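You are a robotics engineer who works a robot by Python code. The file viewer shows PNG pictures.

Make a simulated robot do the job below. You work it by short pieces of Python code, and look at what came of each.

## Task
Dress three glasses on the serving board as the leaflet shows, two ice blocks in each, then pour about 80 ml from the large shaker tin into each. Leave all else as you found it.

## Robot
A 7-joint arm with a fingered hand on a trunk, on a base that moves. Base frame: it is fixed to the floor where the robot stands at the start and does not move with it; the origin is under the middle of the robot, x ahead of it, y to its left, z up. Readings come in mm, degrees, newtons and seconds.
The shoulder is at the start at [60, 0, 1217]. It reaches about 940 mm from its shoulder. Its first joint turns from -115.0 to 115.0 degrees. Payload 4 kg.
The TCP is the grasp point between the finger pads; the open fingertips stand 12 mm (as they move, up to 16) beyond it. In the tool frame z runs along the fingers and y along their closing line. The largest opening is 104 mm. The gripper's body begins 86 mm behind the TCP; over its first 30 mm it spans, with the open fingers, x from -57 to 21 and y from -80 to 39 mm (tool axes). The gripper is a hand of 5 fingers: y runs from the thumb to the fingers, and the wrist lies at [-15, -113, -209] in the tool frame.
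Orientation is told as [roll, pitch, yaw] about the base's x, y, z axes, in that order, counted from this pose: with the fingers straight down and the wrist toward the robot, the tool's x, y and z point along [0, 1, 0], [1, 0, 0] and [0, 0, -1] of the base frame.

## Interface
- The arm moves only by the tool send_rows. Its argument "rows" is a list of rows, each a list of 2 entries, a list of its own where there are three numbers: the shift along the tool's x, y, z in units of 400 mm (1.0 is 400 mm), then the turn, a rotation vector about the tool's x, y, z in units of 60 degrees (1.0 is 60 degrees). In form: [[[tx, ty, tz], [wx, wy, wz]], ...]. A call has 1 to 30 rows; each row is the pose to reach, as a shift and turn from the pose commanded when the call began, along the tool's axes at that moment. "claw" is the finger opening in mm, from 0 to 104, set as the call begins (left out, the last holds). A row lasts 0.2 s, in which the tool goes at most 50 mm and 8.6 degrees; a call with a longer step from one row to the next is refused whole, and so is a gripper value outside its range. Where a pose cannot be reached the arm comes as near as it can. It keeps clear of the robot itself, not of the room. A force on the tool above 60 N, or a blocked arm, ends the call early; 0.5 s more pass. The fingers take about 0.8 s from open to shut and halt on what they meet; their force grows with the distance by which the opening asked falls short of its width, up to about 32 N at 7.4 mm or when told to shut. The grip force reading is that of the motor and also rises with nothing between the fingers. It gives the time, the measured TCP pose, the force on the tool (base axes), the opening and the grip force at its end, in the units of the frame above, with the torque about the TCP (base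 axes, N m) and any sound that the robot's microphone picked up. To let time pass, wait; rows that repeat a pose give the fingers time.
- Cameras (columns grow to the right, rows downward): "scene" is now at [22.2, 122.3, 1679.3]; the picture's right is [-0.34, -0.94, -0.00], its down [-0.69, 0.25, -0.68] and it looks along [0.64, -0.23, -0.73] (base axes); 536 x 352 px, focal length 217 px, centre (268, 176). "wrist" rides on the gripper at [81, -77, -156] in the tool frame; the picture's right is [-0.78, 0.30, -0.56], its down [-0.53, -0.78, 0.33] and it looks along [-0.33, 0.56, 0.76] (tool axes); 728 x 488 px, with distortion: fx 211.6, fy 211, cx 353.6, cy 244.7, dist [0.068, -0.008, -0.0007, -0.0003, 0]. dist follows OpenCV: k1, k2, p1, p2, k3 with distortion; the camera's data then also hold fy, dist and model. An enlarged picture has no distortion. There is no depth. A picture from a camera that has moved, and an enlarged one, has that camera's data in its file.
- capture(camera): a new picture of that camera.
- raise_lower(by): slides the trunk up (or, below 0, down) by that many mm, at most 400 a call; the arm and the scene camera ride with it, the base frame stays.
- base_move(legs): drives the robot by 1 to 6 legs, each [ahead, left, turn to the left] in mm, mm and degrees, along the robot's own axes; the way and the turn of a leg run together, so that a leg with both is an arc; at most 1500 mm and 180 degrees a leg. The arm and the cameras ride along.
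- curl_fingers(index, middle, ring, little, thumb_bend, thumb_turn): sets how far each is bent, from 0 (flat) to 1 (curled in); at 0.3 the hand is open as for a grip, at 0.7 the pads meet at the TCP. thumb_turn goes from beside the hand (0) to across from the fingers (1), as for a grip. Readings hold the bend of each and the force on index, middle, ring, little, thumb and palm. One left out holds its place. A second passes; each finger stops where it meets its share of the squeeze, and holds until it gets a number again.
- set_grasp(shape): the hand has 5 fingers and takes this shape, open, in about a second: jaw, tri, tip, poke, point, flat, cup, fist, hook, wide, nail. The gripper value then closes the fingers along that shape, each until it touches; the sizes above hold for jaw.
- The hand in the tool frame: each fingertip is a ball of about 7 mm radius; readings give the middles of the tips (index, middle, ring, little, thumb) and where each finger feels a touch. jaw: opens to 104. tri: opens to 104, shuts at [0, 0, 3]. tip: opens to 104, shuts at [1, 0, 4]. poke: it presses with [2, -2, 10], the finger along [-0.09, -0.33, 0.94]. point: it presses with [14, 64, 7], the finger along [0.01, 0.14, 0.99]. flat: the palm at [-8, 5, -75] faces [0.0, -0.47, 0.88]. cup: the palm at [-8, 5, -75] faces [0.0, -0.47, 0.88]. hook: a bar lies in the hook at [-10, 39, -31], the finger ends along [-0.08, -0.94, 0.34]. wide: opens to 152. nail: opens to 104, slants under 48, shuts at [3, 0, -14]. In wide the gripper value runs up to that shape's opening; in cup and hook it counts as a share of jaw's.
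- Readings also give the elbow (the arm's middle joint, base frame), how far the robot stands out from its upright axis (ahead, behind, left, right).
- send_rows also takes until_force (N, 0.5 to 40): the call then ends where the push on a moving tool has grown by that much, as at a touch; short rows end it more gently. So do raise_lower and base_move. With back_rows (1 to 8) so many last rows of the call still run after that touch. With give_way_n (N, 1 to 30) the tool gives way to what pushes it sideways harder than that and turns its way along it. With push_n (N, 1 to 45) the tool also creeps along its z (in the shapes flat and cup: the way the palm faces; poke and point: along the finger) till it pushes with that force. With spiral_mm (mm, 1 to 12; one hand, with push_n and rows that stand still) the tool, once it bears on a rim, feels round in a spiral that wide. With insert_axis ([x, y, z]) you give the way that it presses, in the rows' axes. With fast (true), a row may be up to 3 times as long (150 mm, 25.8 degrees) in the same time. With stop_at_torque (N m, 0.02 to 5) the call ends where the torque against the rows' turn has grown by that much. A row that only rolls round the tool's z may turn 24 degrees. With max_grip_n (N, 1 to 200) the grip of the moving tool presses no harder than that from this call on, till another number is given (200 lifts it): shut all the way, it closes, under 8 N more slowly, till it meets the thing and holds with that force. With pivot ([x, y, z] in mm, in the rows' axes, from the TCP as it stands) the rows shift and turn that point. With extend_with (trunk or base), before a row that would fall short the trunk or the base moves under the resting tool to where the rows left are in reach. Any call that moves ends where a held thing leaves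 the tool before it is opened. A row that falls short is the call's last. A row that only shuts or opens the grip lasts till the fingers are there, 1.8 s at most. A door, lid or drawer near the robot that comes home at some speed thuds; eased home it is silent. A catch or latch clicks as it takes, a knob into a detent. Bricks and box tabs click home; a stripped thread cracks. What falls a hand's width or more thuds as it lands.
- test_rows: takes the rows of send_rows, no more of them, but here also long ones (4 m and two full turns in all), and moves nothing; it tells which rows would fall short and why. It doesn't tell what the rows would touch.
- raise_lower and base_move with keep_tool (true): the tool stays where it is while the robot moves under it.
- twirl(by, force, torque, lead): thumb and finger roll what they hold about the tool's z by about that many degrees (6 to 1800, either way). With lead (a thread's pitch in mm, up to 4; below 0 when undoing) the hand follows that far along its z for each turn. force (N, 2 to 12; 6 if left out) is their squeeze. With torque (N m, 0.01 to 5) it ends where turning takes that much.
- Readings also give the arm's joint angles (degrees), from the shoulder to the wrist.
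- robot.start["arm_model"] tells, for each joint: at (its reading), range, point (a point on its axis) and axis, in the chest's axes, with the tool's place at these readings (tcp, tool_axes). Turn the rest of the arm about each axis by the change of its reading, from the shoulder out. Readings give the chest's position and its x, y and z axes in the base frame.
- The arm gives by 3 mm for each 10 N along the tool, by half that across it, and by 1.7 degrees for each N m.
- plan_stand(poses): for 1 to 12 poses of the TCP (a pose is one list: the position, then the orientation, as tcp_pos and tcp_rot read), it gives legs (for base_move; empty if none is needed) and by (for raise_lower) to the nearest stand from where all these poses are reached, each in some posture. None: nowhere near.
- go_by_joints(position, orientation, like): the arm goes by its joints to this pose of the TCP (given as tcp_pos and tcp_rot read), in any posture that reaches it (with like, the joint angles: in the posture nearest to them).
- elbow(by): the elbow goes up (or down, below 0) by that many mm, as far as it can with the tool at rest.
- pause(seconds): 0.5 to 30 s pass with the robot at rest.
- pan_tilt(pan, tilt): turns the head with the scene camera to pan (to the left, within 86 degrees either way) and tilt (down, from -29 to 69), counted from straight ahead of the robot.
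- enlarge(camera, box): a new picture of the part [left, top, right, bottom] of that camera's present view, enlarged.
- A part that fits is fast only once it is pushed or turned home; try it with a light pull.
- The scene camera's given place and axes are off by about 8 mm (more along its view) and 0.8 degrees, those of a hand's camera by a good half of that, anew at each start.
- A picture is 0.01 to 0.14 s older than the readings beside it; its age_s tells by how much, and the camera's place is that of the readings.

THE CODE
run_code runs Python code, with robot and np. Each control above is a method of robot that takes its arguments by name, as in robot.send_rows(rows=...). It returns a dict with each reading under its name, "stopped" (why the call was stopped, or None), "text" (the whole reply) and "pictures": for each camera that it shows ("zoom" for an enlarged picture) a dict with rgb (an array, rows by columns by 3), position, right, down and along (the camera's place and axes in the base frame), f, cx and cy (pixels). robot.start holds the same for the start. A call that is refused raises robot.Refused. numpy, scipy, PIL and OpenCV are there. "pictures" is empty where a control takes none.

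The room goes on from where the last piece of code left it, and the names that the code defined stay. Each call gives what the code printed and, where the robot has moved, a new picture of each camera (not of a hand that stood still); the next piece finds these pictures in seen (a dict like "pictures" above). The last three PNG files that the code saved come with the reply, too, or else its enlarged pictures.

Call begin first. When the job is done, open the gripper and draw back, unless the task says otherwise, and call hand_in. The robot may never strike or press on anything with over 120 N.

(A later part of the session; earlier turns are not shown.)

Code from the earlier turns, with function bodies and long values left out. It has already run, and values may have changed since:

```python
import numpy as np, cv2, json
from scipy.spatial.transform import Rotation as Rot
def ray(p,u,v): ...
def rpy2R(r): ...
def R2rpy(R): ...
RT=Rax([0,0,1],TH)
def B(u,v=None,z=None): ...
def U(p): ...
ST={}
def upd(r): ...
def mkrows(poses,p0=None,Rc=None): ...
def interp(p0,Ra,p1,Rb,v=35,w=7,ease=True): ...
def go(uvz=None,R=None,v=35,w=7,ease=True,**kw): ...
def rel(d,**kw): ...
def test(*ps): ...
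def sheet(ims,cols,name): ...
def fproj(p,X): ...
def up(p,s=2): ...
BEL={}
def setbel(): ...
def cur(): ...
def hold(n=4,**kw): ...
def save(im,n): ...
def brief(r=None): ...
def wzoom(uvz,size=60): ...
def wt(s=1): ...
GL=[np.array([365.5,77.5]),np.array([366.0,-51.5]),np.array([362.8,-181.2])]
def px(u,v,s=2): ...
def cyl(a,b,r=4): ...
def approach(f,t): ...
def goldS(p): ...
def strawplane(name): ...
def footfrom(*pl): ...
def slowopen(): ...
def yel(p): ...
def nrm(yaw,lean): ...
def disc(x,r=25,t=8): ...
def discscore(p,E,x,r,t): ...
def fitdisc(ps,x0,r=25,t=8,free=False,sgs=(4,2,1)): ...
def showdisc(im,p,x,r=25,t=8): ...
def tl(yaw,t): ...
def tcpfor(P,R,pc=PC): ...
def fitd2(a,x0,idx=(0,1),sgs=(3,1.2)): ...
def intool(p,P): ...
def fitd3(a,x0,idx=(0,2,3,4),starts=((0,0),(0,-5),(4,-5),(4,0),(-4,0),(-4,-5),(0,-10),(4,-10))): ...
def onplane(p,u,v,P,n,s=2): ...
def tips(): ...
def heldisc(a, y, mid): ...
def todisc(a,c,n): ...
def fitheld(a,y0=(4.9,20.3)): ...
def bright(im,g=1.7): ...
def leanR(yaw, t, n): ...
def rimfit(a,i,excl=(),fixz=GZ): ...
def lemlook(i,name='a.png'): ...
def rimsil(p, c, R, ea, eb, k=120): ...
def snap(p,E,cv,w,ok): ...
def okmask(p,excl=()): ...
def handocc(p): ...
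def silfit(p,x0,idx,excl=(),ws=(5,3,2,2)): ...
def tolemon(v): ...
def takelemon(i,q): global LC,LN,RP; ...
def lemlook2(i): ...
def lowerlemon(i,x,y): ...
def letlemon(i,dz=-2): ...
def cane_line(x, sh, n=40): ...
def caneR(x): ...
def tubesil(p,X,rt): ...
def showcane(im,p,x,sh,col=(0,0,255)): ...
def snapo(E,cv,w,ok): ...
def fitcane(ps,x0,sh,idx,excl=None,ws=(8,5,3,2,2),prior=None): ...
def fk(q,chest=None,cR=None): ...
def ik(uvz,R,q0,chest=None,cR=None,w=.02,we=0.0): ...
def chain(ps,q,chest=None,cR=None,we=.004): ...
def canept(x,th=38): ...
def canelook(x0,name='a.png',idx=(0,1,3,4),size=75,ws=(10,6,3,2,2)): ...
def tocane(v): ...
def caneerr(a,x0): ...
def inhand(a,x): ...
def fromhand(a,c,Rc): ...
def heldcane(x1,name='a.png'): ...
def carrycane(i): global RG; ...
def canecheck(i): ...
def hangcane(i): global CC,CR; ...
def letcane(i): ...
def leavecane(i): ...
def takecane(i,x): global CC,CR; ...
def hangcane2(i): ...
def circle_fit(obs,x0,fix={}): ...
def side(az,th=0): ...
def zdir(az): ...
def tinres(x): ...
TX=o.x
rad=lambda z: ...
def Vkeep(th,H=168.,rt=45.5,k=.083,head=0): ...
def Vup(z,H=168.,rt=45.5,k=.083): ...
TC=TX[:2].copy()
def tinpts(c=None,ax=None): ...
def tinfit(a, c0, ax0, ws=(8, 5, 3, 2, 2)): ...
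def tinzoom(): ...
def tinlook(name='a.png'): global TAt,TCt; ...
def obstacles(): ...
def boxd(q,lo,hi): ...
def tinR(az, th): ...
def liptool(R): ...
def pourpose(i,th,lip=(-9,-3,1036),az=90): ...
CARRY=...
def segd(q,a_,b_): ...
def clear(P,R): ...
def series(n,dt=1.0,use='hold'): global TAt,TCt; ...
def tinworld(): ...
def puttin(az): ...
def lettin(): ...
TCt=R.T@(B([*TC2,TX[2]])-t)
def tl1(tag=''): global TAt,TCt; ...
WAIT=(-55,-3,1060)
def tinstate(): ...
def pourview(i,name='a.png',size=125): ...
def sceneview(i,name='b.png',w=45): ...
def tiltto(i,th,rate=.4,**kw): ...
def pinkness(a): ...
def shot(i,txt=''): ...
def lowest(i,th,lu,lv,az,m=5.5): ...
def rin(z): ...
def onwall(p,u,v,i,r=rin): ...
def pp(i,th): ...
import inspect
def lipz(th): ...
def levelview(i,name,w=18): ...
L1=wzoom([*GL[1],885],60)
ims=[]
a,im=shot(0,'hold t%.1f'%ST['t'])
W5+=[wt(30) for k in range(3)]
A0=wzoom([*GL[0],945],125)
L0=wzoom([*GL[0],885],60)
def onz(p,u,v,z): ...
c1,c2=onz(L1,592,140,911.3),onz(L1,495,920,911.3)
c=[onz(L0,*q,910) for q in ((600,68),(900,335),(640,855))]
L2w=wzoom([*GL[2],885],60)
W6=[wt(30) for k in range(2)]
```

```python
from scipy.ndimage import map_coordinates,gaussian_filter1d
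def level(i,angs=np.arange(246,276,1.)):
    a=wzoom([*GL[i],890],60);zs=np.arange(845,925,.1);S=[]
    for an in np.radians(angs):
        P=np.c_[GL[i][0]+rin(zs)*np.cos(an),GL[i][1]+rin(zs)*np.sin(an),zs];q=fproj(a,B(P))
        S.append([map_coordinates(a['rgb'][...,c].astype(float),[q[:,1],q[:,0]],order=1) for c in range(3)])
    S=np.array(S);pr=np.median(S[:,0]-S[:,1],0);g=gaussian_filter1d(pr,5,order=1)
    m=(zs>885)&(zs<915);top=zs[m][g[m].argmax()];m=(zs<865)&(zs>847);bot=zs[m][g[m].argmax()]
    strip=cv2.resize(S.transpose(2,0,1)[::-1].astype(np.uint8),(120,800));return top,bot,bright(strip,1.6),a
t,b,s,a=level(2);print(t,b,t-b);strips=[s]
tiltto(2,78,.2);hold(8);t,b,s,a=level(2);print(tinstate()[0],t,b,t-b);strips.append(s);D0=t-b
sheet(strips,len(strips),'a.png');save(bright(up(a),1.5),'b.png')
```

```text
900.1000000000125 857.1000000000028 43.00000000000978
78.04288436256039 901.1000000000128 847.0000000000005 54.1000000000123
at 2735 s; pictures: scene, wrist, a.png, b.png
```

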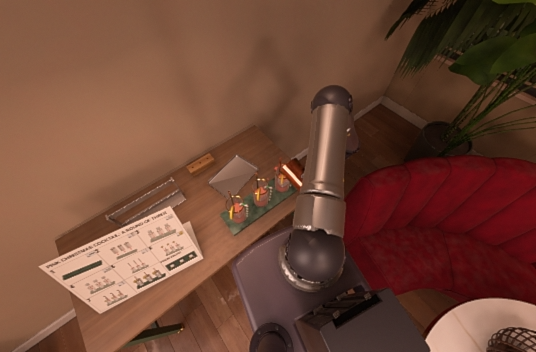

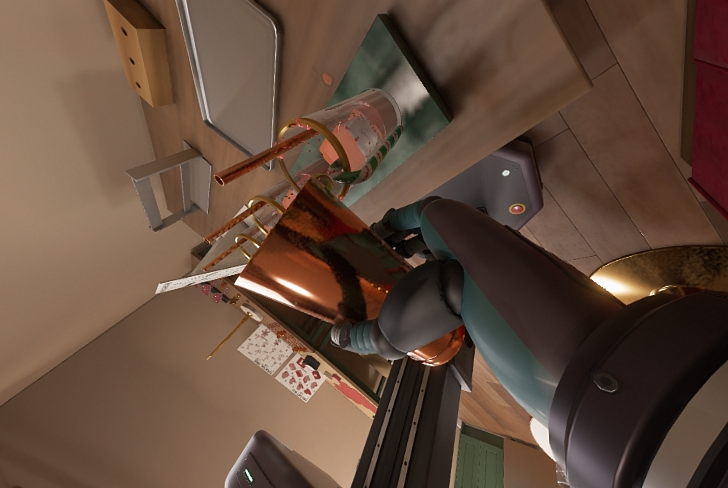

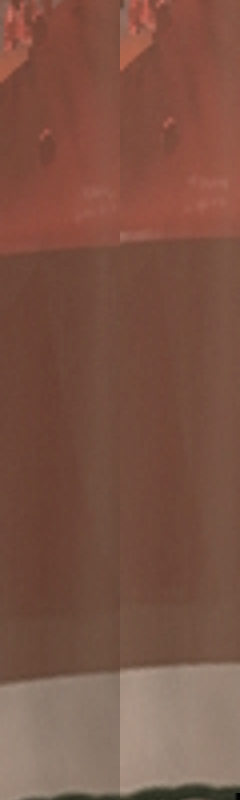

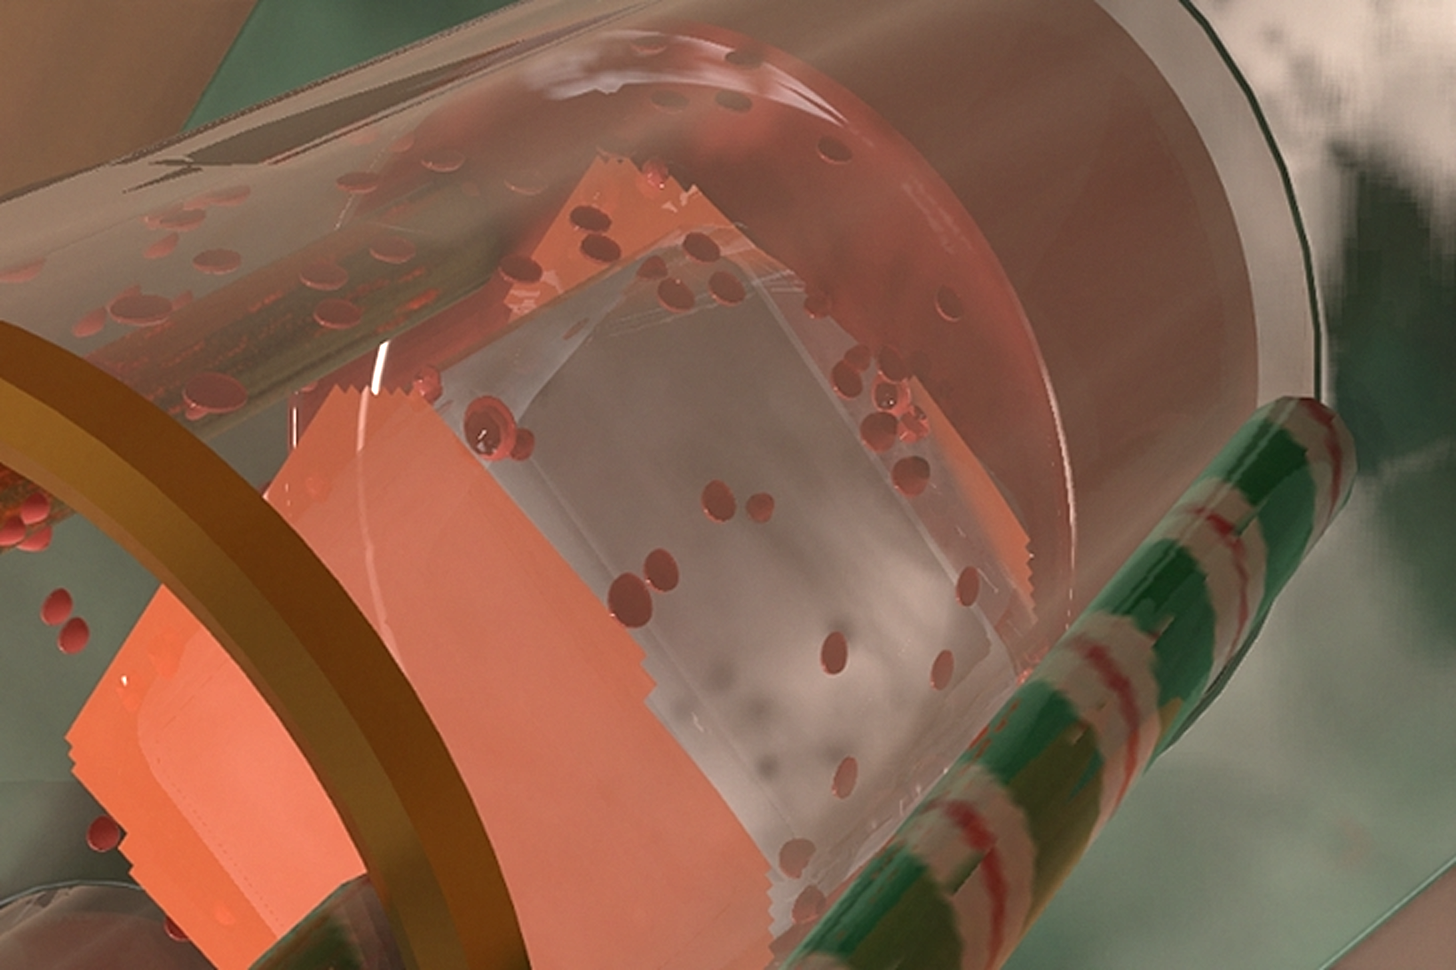

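```python
src=inspect.getsource(level).replace('(zs>847)','(zs>852)');exec(src)
strips=[];th=tinstate()[0]
for k in range(16):
    th+=.12;tiltto(2,th,.06);hold(5,settle=False);t,b,s,a=level(2);strips.append(s)
    print(round(th,2),ST['t'],R2rpy(RT.T@rpy2R(ST['tcp_rot'])).round(2),round(t,1),round(b,1),round(t-b,1))
    if t-b>45.8: break
tiltto(2,75,.6);hold(8);t,b,s,a=level(2);print('end',t,b,t-b);strips.append(s)
sheet(strips,len(strips),'a.png');a=pourview(2,'b.png')
```

```text
Traceback (most recent call last):
  File "code165", line 4, in <module>
    th+=.12;tiltto(2,th,.06);hold(5,settle=False);t,b,s,a=level(2);strips.append(s)
                                                          ~~~~~^^^
  File "code22", line 15, in wzoom
    return fixw(zoom('wrist',[int(round(a)) for a in b]))
  File "code22", line 7, in fixw
    q=corr(src(q,[1,1,0.7]),XW)
           ~~~^^^^^^^^^^^^^
TypeError: 'str' object is not callable
at 2737 s; pictures: scene, wrist, 1694_zoom.png
```

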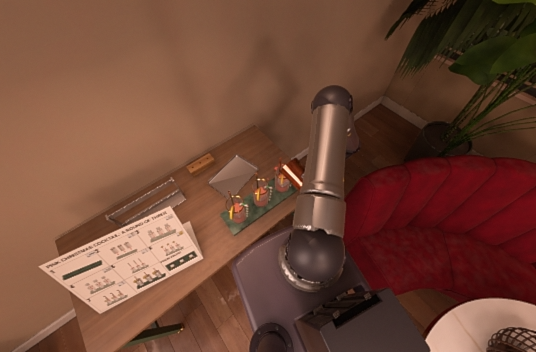

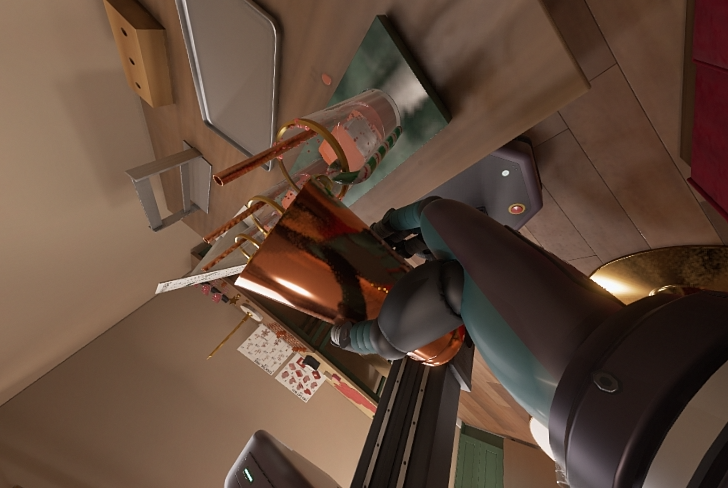

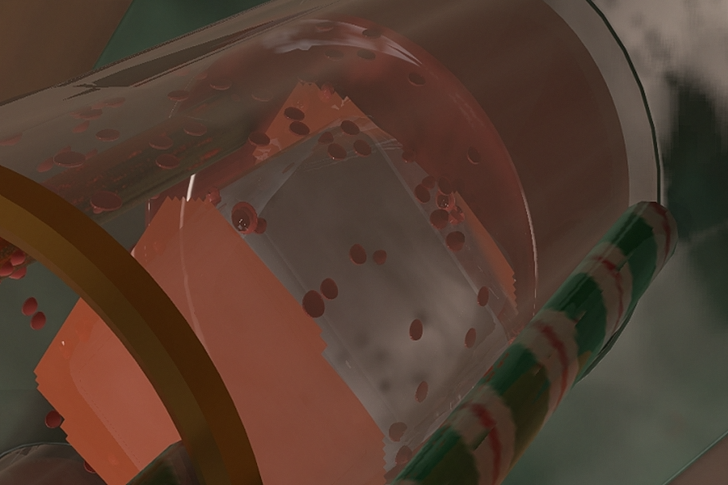

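```python
import linecache,ast
found=[]
for k,v in list(linecache.cache.items()):
    if k.startswith('code') and len(v)>2:
        txt_=''.join(v[2])
        if 'def src(' in txt_:
            for n_ in ast.parse(txt_).body:
                if isinstance(n_,ast.FunctionDef) and n_.name=='src': found.append((k,ast.get_source_segment(txt_,n_)))
for k,t_ in found: print(k);print(t_)
```

```text
code19
at 2737 s; pictures: none, as the robot has not moved
```

```python
exec(found[-1][1])
t,b,s,a=level(2);print(t-b);assert 42<t-b<44.5
strips=[];th=tinstate()[0]
try:
    for k in range(16):
        th+=.12;tiltto(2,th,.06);hold(5,settle=False);t,b,s,a=level(2);strips.append(s)
        print(round(th,2),ST['t'],R2rpy(RT.T@rpy2R(ST['tcp_rot'])).round(2),round(t,1),round(b,1),round(t-b,1))
        if t-b>45.8: break
finally:
    tiltto(2,75,.6);hold(8)
t,b,s,a=level(2);print('end',t,b,t-b);strips.append(s)
sheet(strips,len(strips),'a.png');a=pourview(2,'b.png')
```

```text
43.1000000000098
78.31 2739.4 [90.6 76.7  0.9] 898.6 855.5 43.1
78.43 2741.7 [90.6 76.7  0.9] 898.6 855.4 43.2
78.55 2743.8 [90.6 76.7  0.9] 900.2 857.3 42.9
78.67 2746.9 [92.3 77.   2.5] 898.8 855.4 43.4
78.79 2749.0 [90.9 77.3  0.7] 899.9 856.9 43.0
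78.91 2751.4 [90.9 77.3  0.8] 899.7 856.6 43.1
79.03 2754.1 [91.2 77.3  1.4] 897.7 854.4 43.3
79.15 2756.2 [89.8 77.6  0. ] 899.9 856.8 43.1
79.27 2758.7 [89.8 77.6  0. ] 900.7 857.9 42.8
79.39 2760.8 [91.6 77.9  1.8] 899.5 856.5 43.0
79.51 2762.9 [91.6 78.   1.8] 901.4 857.9 43.5
79.63 2765.9 [90.7 78.2  0.6] 901.8 856.4 45.4
79.75 2768.7 [90.7 78.2  0.6] 902.0 856.0 46.0
end 904.0000000000134 857.4000000000028 46.600000000010596
at 2775 s; pictures: scene, wrist, a.png, b.png
```

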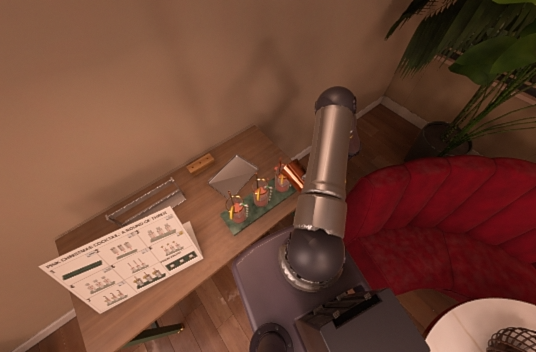

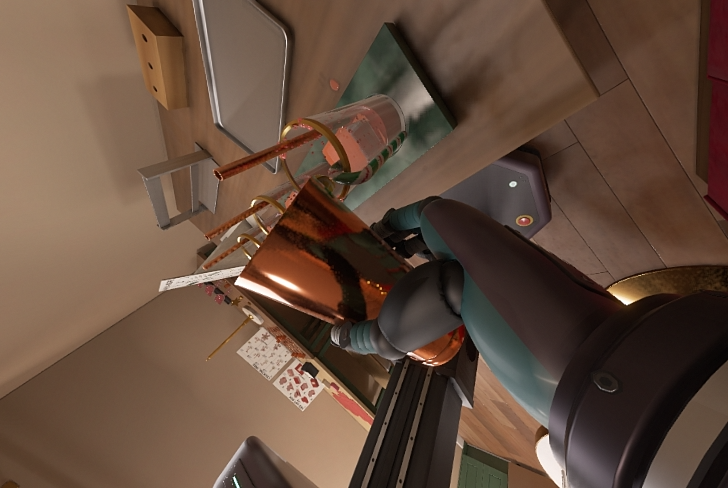

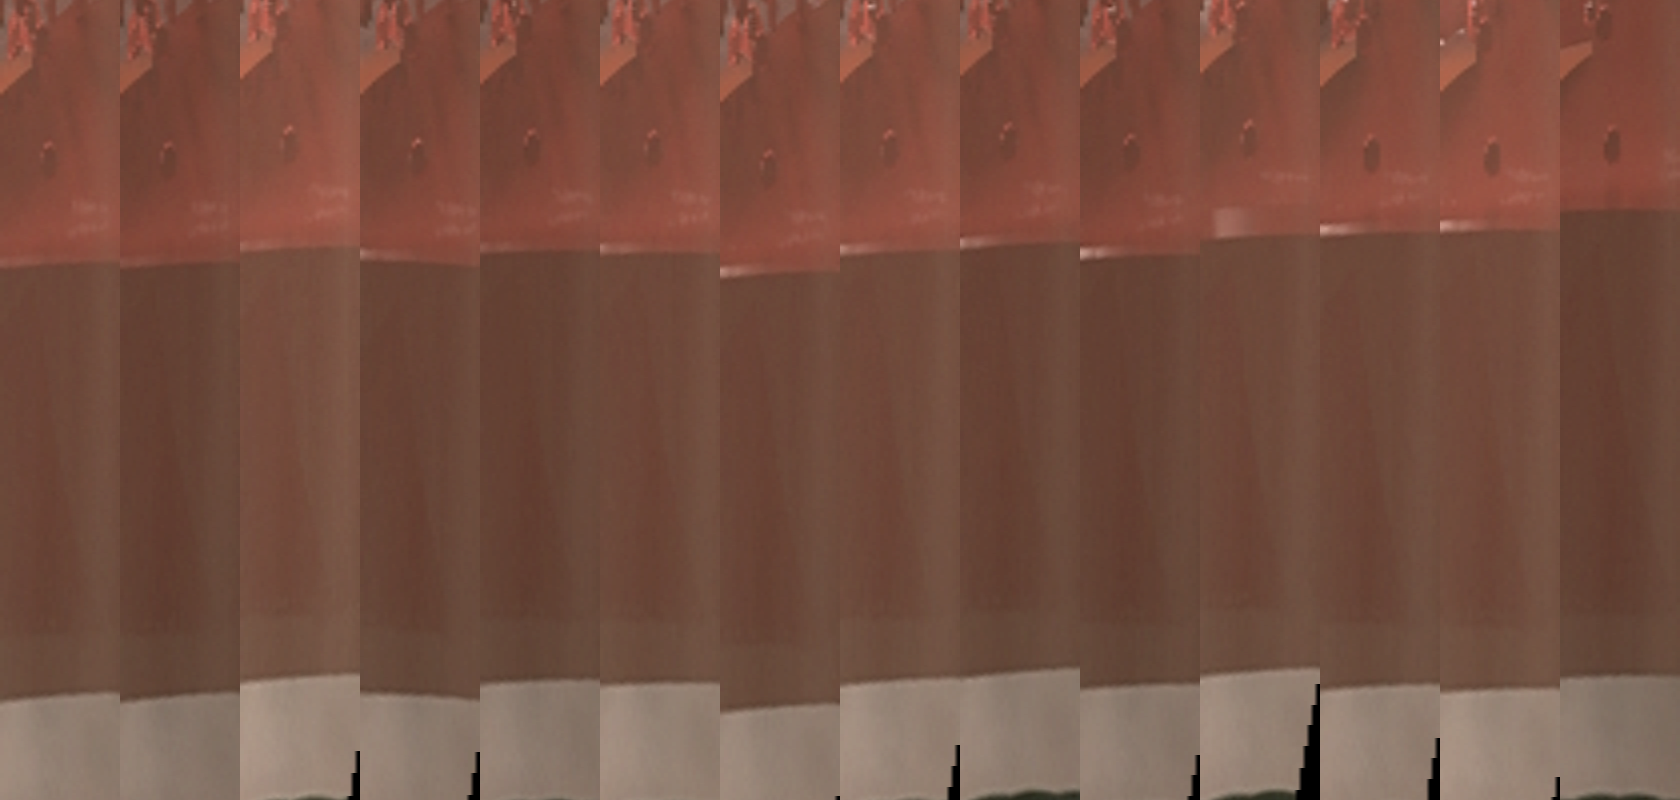

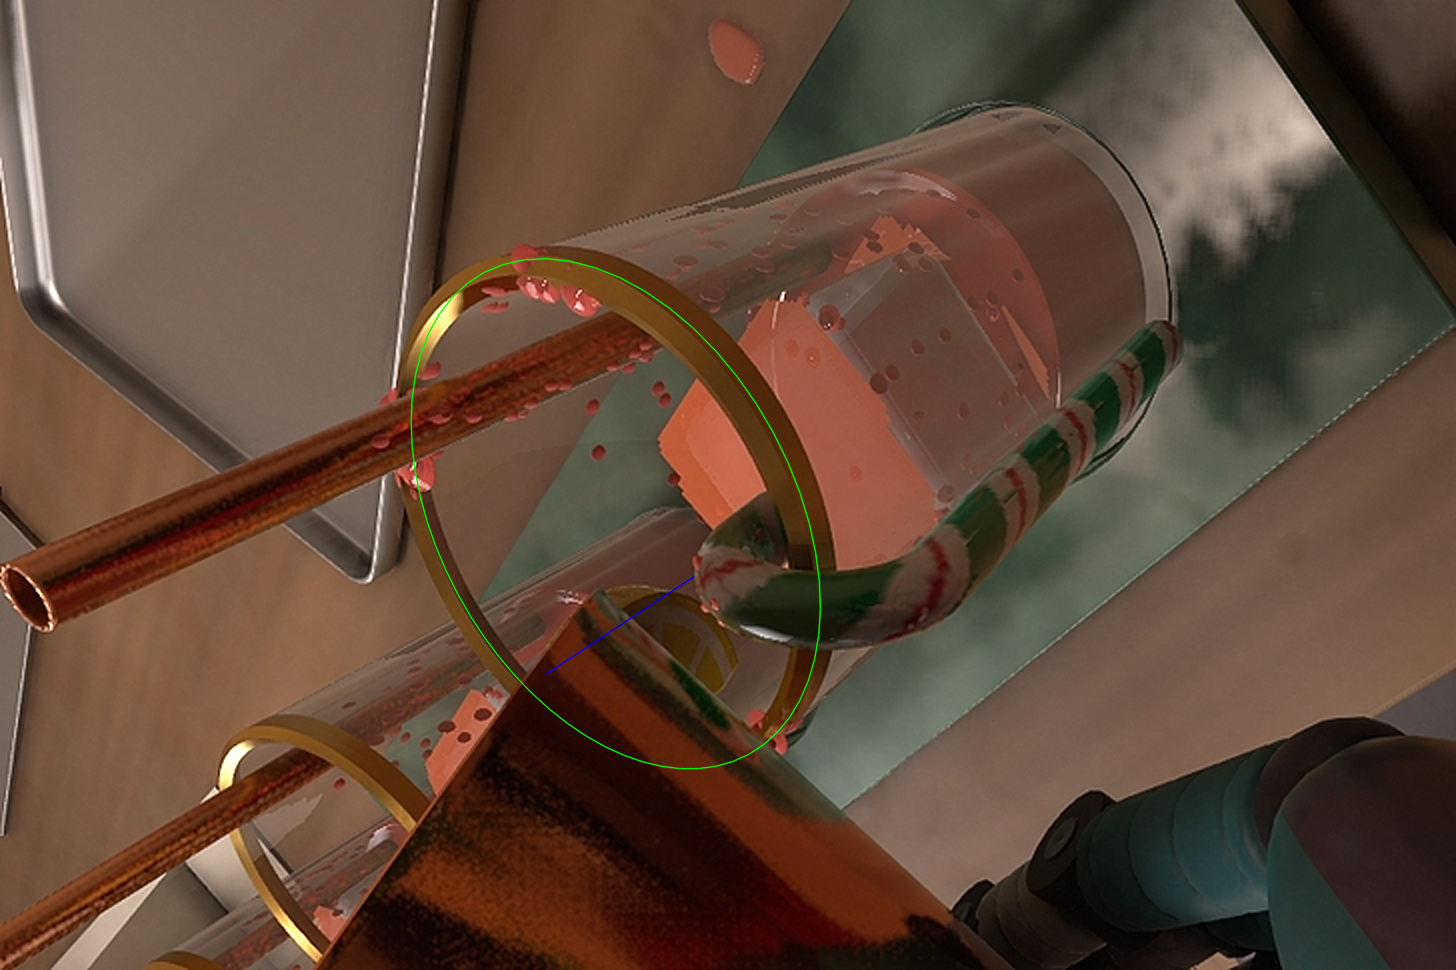

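```python
W7=[wt(30) for k in range(2)];print(np.array(W7)[:,2])
tiltto(2,58,.8);go(*pourpose(2,50,WAIT),v=6,w=1.2);brief();tl1()
for c in CARRY: print(c[0],R2rpy(RT.T@c[1]).round(1),clear(c[0],c[1]))
path=[CARRY[4],CARRY[3],CARRY[2],CARRY[1],([548,-254,1030],side(60,15))]
p0,R0=cur()
for P,R in path:
    cs=[clear(U(p),Rr) for p,Rr in interp(p0,R0,B(P),R,15,3,False)];print(P,min(c[0] for c in cs),min(c[2] for c in cs));p0,R0=B(P),R
a=wzoom([*GL[2],945],125);save(bright(up(a),1.4),'a.png')
```

```text
[-2.56 -2.59]
t 2845.2 stop None uvz [ 214.15 -184.8  1044.9 ] bel [ 214.66 -184.64 1044.18] rpyT [90.9 48.6  0.1] F [-0.6, 0.3, -1.8] w 71.5 ff [17.2, 9.2, 3.8, 0.0, 28.3, 0.0] J [50, 80, -16, 80, 52, 88, -42] elb [ 161. -249. 1438.] ['touch: [[5.0, 40.2, 3.8], [-10.3, 38.5, 3.9], [-27.1, 35.6, 0.3], -, [-0.2, -37.7, 3.2]]']
 2845.2 [80.96  2.95  0.32] [1.41 0.53] c0 [ 0.96 -0.43] 71.5 [17.2, 9.2, 3.8, 0.0, 28.3]
[551, -251, 1040] [ 90.  15. -30.] (106.9, 'wall2', 57.1, 'cane2')
[500, -320, 1040] [ 90.  15. -28.] (102.2, 'wall2', 81.8, 'rim2')
[400, -320, 1040] [ 90.  15. -24.] (59.1, 'wall2', 57.2, 'cane2')
[290, -315, 1040] [ 90.  20. -18.] (63.7, 'cane2', 85.1, 'cane2')
[225, -270, 1040] [90. 35. -8.] (72.3, 'cane2', 62.7, 'cane2')
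[ 207.24 -178.14 1041.36] [88.1 48.8  0. ] (46.1, 'lemon2', 62.0, 'cane2')
[225, -270, 1040] 55.4 52.5
[290, -315, 1040] 63.2 62.2
[400, -320, 1040] 53.6 55.9
[500, -320, 1040] 61.4 55.6
[548, -254, 1030] 98.8 56.8
at 2845 s; pictures: scene, wrist, a.png
```

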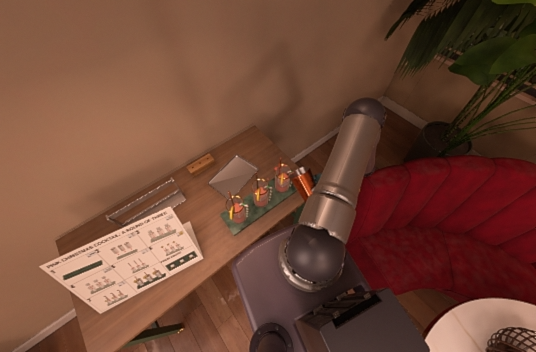

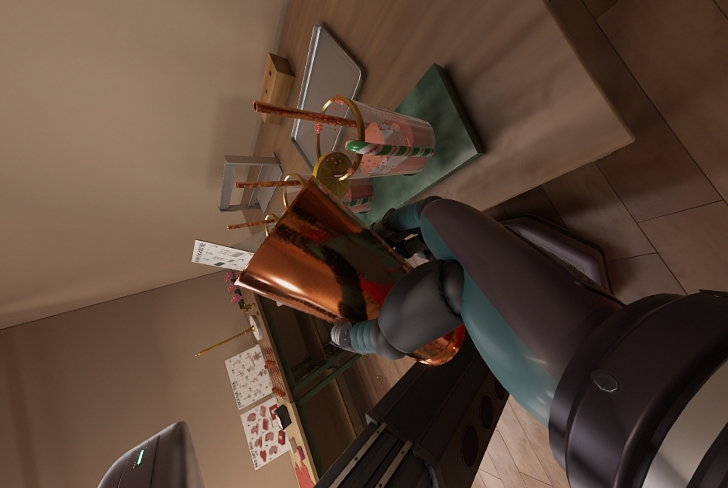

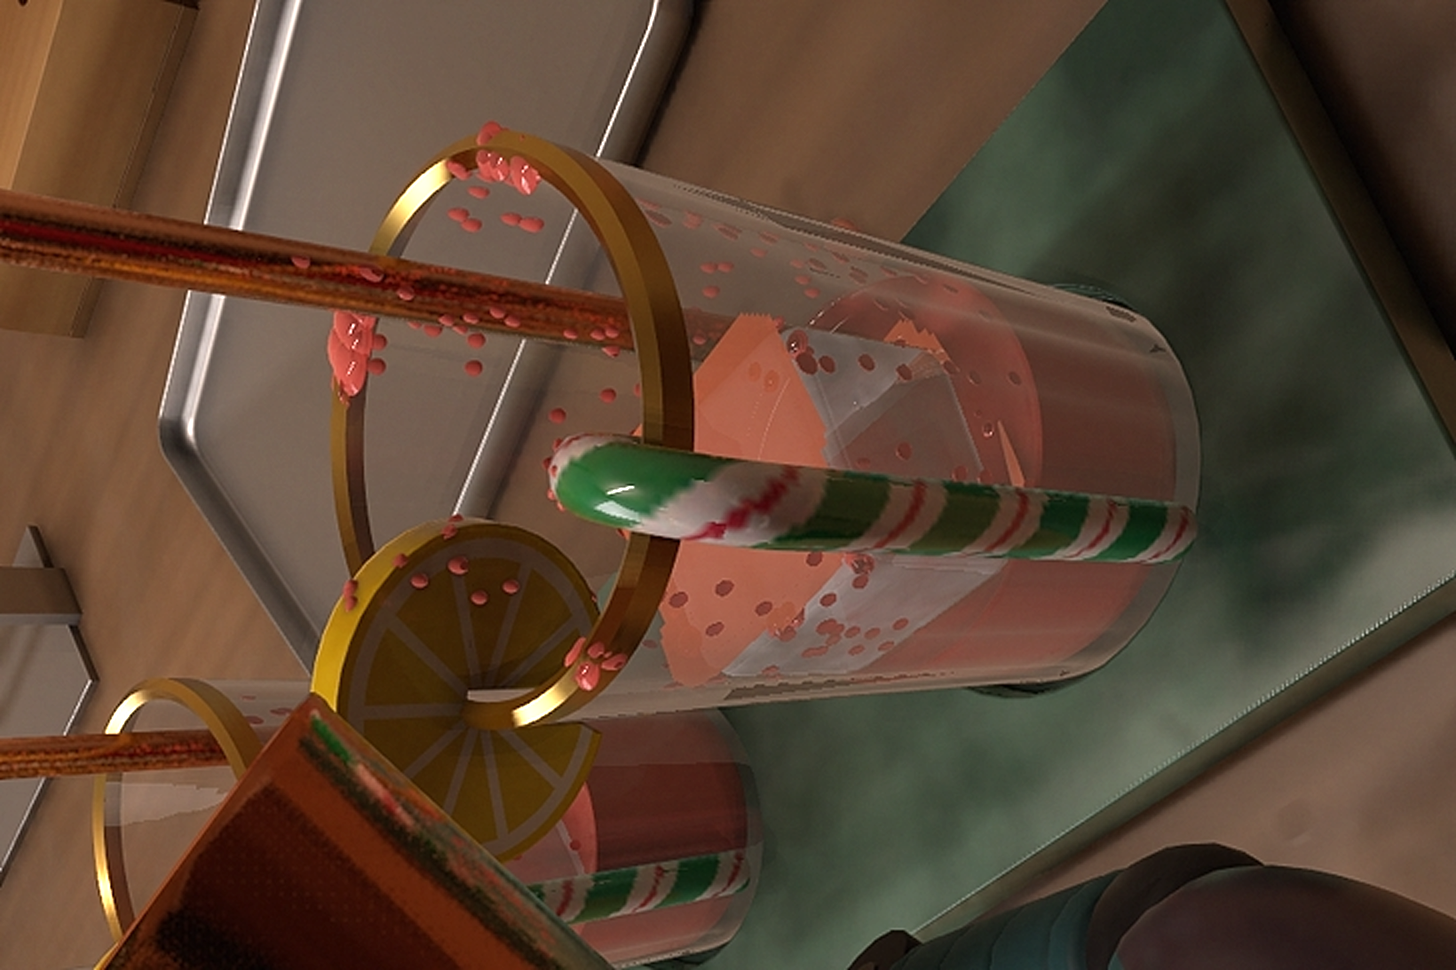

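```python
print(test(CARRY[4]))
go(*CARRY[4],v=10,w=1.5,until_force=5);brief()
upd(robot.raise_lower(by=-150,keep_tool=True));setbel();brief();print(ST['text'][:900])
print(test(CARRY[3],CARRY[2],CARRY[1],([548,-254,1030],side(60,15)),([548,-254,955],side(60,5)),([548,-254,932],side(60,0))))
```

```text
every row is in reach
fingertips at the last pose, as now bent (base frame): [[321.0, -200.0, 1019.0], [312.0, -201.0, 1006.0], [301.0, -206.0, 994.0], [305.0, -225.0, 971.0], [248.0, -208.0, 1065.0]]
belief reset [ 0.22  1.44 -0.3 ] [-0.69 90.75 24.42]
t 2850.7 stop None uvz [ 225.22 -268.56 1039.7 ] bel [ 225.22 -268.56 1039.7 ] rpyT [90.  35.  -7.8] F [-0.1, -0.6, -2.0] w 71.5 ff [17.3, 9.1, 3.7, 0.0, 28.5, 0.0] J [60, 87, -12, 62, 57, 97, -42] elb [ 107. -272. 1391.] ['touch: [[5.7, 40.7, 4.0], [-10.7, 37.9, 2.8], [-26.7, 36.0, -0.4], -, [0.2, -37.9, 3.6]]']
t 2853.8 stop None uvz [ 224.64 -269.65 1041.3 ] bel [ 224.64 -269.65 1041.3 ] rpyT [90.  35.  -7.9] F [0.9, -0.1, -2.7] w 71.5 ff [17.1, 9.0, 3.8, 0.0, 28.5, 0.0] J [58, 66, -14, 78, 55, 102, -39] elb [ 107. -243. 1366.] ['touch: [[4.7, 39.8, 4.3], [-9.8, 37.6, 3.7], [-26.7, 36.4, -0.5], -, [-0.4, -38.1, 3.2]]']
t: 2853.8
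tcp_pos: [283.2, -207.3, 1041.3]
tcp_rot: [90.0, 35.0, 6.1]
ft_force: [0.9, -0.1, -2.7]
wrist_torque: [0.0, -0.05, 0.0]
gripper_width: 71.5
finger_force: 29.1
shape: fingers
bend: [0.42, 0.43, 0.44, 0.31, 0.5, 0.99]
finger forces: [17.1, 9.0, 3.8, 0.0, 28.5, 0.0]
fingertips: [[3.6, 43.5, 3.7], [-11.9, 43.1, 3.5], [-27.6, 41.4, -0.3], [-44.9, 56.5, -19.6], [-0.2, -43.2, 3.2]]
touch: [[4.7, 39.8, 4.3], [-9.8, 37.6, 3.7], [-26.7, 36.4, -0.5], -, [-0.4, -38.1, 3.2]]
joint angles: [57.6, 66.2, -14.3, 77.5, 55.2, 102.1, -38.9]
elbow: [162.3, -209.7, 1366.5]
trunk travel left (down, up): [-806.0, 184.0]
robot x, y, heading: [-66.2, 60.5, 0.4]
stands out: [411.0, 276.0, 276.0, 549.0]
chest position: [-65.5, 60.0, 1225.4]
chest axes: [[1.0, 0.0036, -0.0011], [-0.0036, 1.0, 0.0012], [0.0011, -0.0012, 1.0]]
head pan, tilt: [-24.9, 58.0]
every row is in reach
fingertips at the last pose, as now bent (base frame): [[535.0, 34.0, 890.0], [546.0, 24.0, 886.0], [558.0, 13.0, 885.0], [583.0, 10.0, 901.0], [486.0, -37.0, 877.0]]
at 2854 s; pictures: scene, wrist
```

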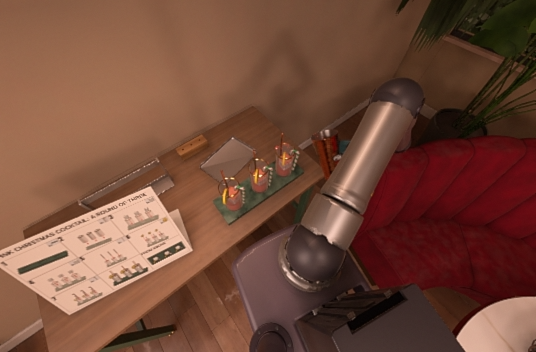

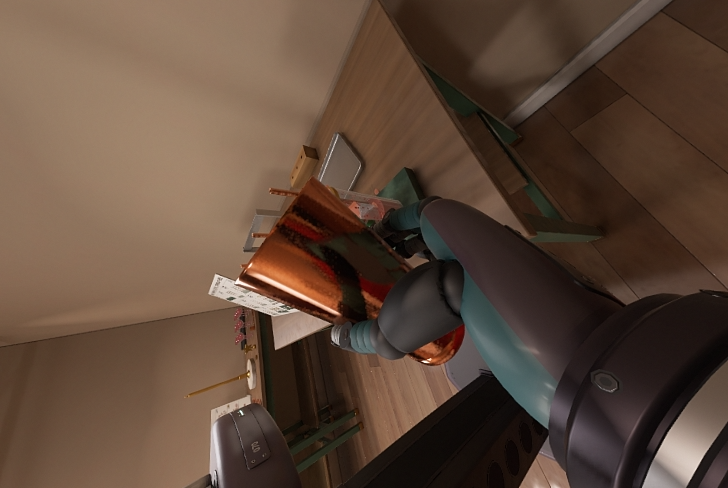

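```python
print(R2rpy(RT.T@CARRY[4][1]),R2rpy(CARRY[4][1]),ST['tcp_rot'])
```

```text
[ 5.73 19.19  8.97] [ 5.73 19.19 22.97] [90.0, 35.0, 6.1]
at 2854 s; pictures: none, as the robot has not moved
```

```python
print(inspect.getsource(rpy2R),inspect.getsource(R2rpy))
import types,builtins
def _names(co):
    import dis
    out={i_.argval for i_ in dis.get_instructions(co) if i_.opname in('LOAD_GLOBAL','LOAD_NAME')}
    for c_ in co.co_consts:
        if isinstance(c_,types.CodeType): out|=_names(c_)
    return out
_used={}
for k_,f_ in list(globals().items()):
    if isinstance(f_,types.FunctionType) and f_.__code__.co_filename.startswith(('code','<')):
        for n_ in _names(f_.__code__): _used.setdefault(n_,[]).append(k_)
_keys=sorted([k_ for k_ in linecache.cache if k_.startswith('code')],key=lambda x:int(x[4:]))
_ass={}
for k_ in _keys:
    try: tr_=ast.parse(''.join(linecache.cache[k_][2]))
    except Exception: continue
    for st_ in tr_.body:
        if isinstance(st_,ast.FunctionDef): _ass.setdefault(st_.name,[]).append(int(k_[4:]));continue
        for n_ in ast.walk(st_):
            if isinstance(n_,ast.Name) and isinstance(n_.ctx,ast.Store): _ass.setdefault(n_.id,[]).append(int(k_[4:]))
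print(_keys[-1])
for n_ in _used:
    if n_ in _ass and max(_ass[n_])>=152 and min(_ass[n_])<152: print(n_,sorted(set(_ass[n_]))[:4],sorted(set(_ass[n_]))[-3:],_used[n_][:8])
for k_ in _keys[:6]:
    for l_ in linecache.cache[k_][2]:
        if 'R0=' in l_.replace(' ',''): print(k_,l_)
```

```text
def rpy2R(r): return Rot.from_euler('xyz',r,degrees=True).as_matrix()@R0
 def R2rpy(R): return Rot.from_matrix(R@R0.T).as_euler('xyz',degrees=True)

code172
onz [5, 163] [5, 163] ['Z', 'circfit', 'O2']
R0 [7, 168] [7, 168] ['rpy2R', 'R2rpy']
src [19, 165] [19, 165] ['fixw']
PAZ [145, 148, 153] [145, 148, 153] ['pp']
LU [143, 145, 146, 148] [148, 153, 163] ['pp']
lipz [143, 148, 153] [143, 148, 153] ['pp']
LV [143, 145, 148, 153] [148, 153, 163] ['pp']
at 2854 s; pictures: none, as the robot has not moved
```

```python
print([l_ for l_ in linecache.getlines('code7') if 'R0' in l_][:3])
R0=np.array([[0,1,0],[1,0,0],[0,0,-1.]]).T
_t=''.join(linecache.getlines('code5'))
for n_ in ast.parse(_t).body:
    if isinstance(n_,ast.FunctionDef) and n_.name=='onz': exec(ast.get_source_segment(_t,n_))
upd(robot.pause(seconds=.5));setbel();brief();print(R2rpy(RT.T@CARRY[4][1]),np.degrees(Rot.from_matrix(BEL['R'].T@CARRY[4][1]).as_rotvec()));tl1();print(tinstate())
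print(test(CARRY[3],CARRY[2],CARRY[1],([548,-254,1030],side(60,15)),([548,-254,955],side(60,5)),([548,-254,932],side(60,0))))
print(np.round(mkrows([(B(CARRY[3][0]),CARRY[3][1])]),3))
```

```text
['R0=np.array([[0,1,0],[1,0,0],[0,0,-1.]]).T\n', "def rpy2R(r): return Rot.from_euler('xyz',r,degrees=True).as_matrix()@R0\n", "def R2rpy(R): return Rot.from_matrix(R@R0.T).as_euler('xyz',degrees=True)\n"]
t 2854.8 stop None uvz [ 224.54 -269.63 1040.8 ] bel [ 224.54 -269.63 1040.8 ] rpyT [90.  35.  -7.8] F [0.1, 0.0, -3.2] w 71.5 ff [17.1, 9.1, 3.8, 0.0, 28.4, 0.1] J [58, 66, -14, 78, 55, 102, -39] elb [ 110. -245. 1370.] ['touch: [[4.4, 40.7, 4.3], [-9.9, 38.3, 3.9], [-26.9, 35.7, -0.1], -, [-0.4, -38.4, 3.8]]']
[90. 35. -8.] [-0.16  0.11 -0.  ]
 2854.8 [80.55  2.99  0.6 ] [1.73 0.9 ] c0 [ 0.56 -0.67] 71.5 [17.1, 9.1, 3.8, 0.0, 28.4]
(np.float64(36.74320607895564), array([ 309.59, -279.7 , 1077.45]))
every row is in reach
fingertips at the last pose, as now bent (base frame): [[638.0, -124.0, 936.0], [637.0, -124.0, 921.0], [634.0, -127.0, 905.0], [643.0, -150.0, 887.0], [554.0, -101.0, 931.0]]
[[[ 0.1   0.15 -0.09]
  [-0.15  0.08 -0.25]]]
at 2855 s; pictures: scene, wrist, 1756_zoom.png
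```

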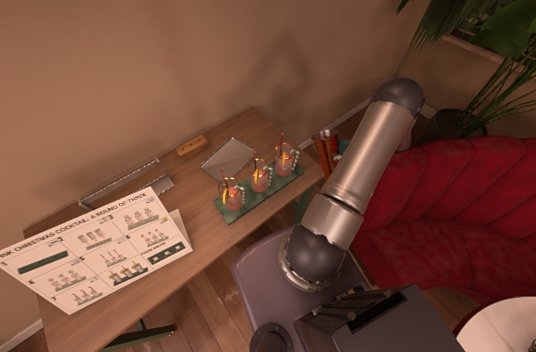

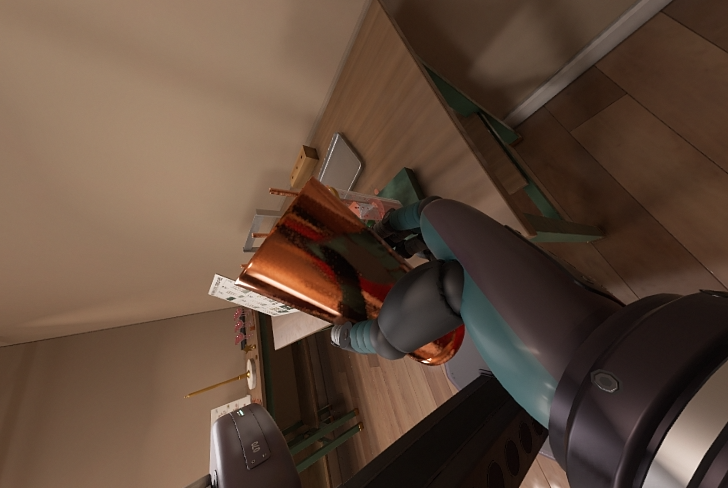

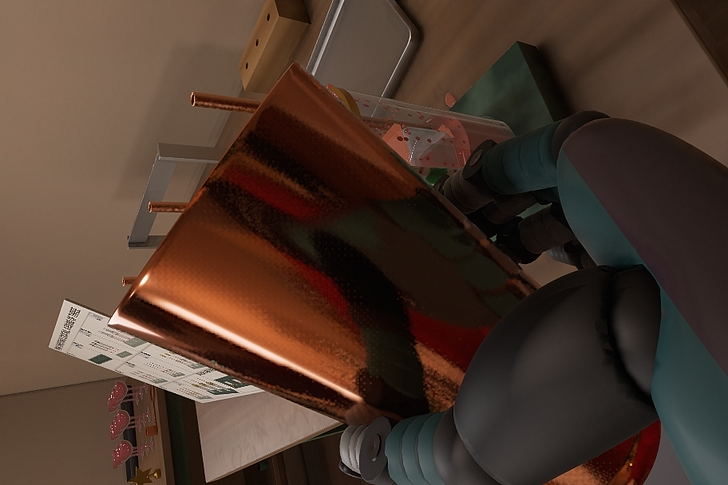

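```python
for _w in (CARRY[3],CARRY[2],CARRY[1],([548,-254,1030],side(60,15))):
    _r=go(*_w,v=10,w=1.5,until_force=6);brief()
    if _r['stopped']: break
tl1();print(tinworld())
```

```text
t 2859.8 stop None uvz [ 290.05 -316.47 1039.1 ] bel [ 290.03 -315.75 1039.54] rpyT [ 90.   19.9 -18.3] F [0.0, -1.0, -2.6] w 71.5 ff [17.0, 9.0, 3.8, 0.0, 28.7, 0.0] J [61, 72, -6, 70, 68, 99, -41] elb [  95. -261. 1337.] ['touch: [[4.5, 40.5, 3.4], [-10.1, 38.3, 4.0], [-26.9, 36.1, -0.6], -, [-0.3, -38.0, 2.8]]']
t 2865.6 stop None uvz [ 400.44 -321.83 1041.1 ] bel [ 400.16 -320.66 1040.4 ] rpyT [ 90.1  15.3 -24.4] F [-0.5, -0.4, -2.2] w 71.5 ff [16.9, 8.9, 3.8, 0.0, 28.8, 0.1] J [55, 74, 0, 66, 78, 89, -38] elb [ 127. -252. 1324.] ['touch: [[5.2, 40.1, 4.3], [-9.9, 38.6, 3.8], [-27.0, 35.4, 0.3], -, [-0.4, -37.8, 2.6]]']
t 2870.8 stop None uvz [ 500.58 -318.25 1038.6 ] bel [ 500.17 -319.49 1039.59] rpyT [ 90.3  15.1 -27.8] F [-0.3, 0.1, -2.6] w 71.5 ff [16.9, 8.8, 3.7, 0.1, 28.7, 0.1] J [48, 77, 3, 58, 84, 80, -32] elb [ 169. -238. 1303.] ['touch: [[5.1, 40.3, 3.5], [-10.0, 37.9, 3.7], [-27.0, 36.2, -0.4], -, [-0.1, -38.1, 3.4]]']
t 2875.3 stop None uvz [ 547.13 -253.9  1028.7 ] bel [ 547.78 -253.98 1029.67] rpyT [ 89.8  14.9 -30. ] F [-0.3, 0.6, -2.6] w 71.5 ff [16.9, 9.0, 3.6, 0.0, 28.7, 0.0] J [43, 74, 6, 68, 90, 71, -40] elb [ 196. -220. 1323.] ['touch: [[5.0, 40.1, 4.0], [-10.9, 37.4, 3.8], [-26.6, 36.0, 0.1], -, [0.1, -38.2, 3.3]]']
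 2875.3 [80.83  3.22  0.17] [1.67 0.48] c0 [ 0.86 -0.51] 71.5 [16.9, 9.0, 3.6, 0.0, 28.7]
(array([ 568.68, -265.76, 1106.93]), array([ 0.25, -0.14,  0.96]))
at 2875 s; pictures: scene, wrist, 1767_zoom.png
```

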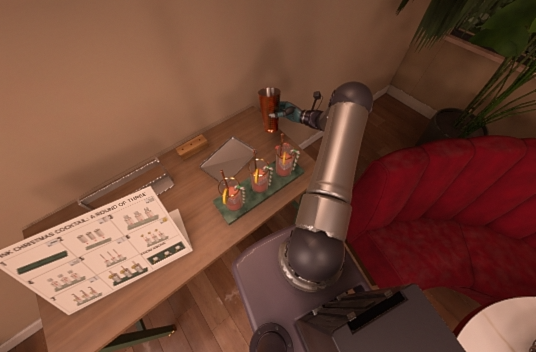

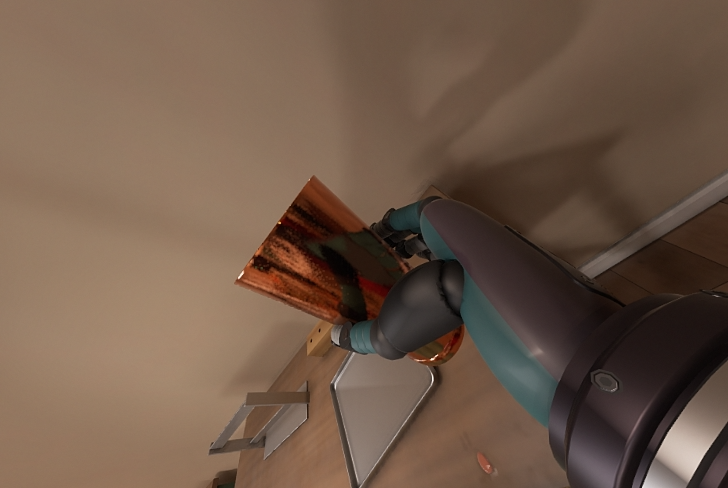

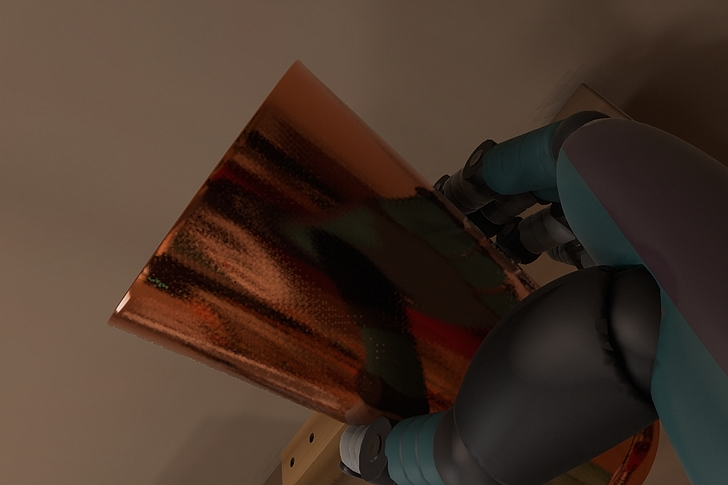

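```python
go([548,-254,955],side(60,5),v=8,w=1.2,until_force=4);brief()
tinlook(None);_R=tinR(60,0);go(tcpfor([*TC,TX[2]+14],_R,TCt),_R,v=5,w=1);tinlook(None)
_R=tinR(60,0);go(tcpfor([*TC,TX[2]+5],_R,TCt),_R,v=3,w=1);print(tinworld(),wt(1))
_r=rel([0,0,-10],v=1,ease=False,until_force=2.2);brief();print(tinworld(),wt(2));tinlook('a.png')
```

```text
t 2880.1 stop None uvz [ 549.31 -255.07  955.1 ] bel [ 548.3  -254.24  955.02] rpyT [ 89.9   5.1 -30.1] F [0.3, -1.2, -2.7] w 71.5 ff [16.9, 8.9, 3.8, 0.1, 29.0, 0.0] J [43, 88, 8, 57, 92, 75, -52] elb [ 198. -231. 1236.] ['touch: [[5.1, 40.2, 5.2], [-10.3, 38.8, 3.6], [-27.1, 36.5, 0.1], -, [-0.2, -37.6, 2.9]]']
tin rim in tool [80.82  3.15  0.08] tilt toward y, z [1.74 0.46] e 0.02
tin rim in tool [80.8   3.19  0.11] tilt toward y, z [1.83 0.52] e 0.01
(array([ 548.78, -255.57, 1017.13]), array([0., 0., 1.])) [ 0.06  0.02 -2.65]
STOPPED stopped in row 8: the force on the tool changed by as much as was asked; the commanded pos
t 2886.7 stop stopped in row 8: the force on the tool changed by as much as was asked; the commanded pose now lies on the row's line, as far along as the tool got uvz [ 549.77 -254.05  931.3 ] bel [ 549.77 -254.05  931.3 ] rpyT [ 90.5  -1.9 -30. ] F [0.1, 0.1, 0.6] w 71.5 ff [16.7, 8.7, 3.6, 0.1, 28.9, 0.0] J [44, 95, 10, 49, 92, 78, -57] elb [ 198. -233. 1191.] ['touch: [[4.6, 39.6, 3.7], [-9.4, 38.0, 4.7], [-27.2, 35.8, -0.5], -, [1.2, -37.1, 2.6]]']
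(array([ 549.91, -254.82, 1012.16]), array([-0.,  0.,  1.])) [ 0.23  0.   -2.32]
tin rim in tool [81.02  3.64  0.04] tilt toward y, z [2.17 0.41] e 0.01
at 2889 s; pictures: scene, wrist, a.png
```

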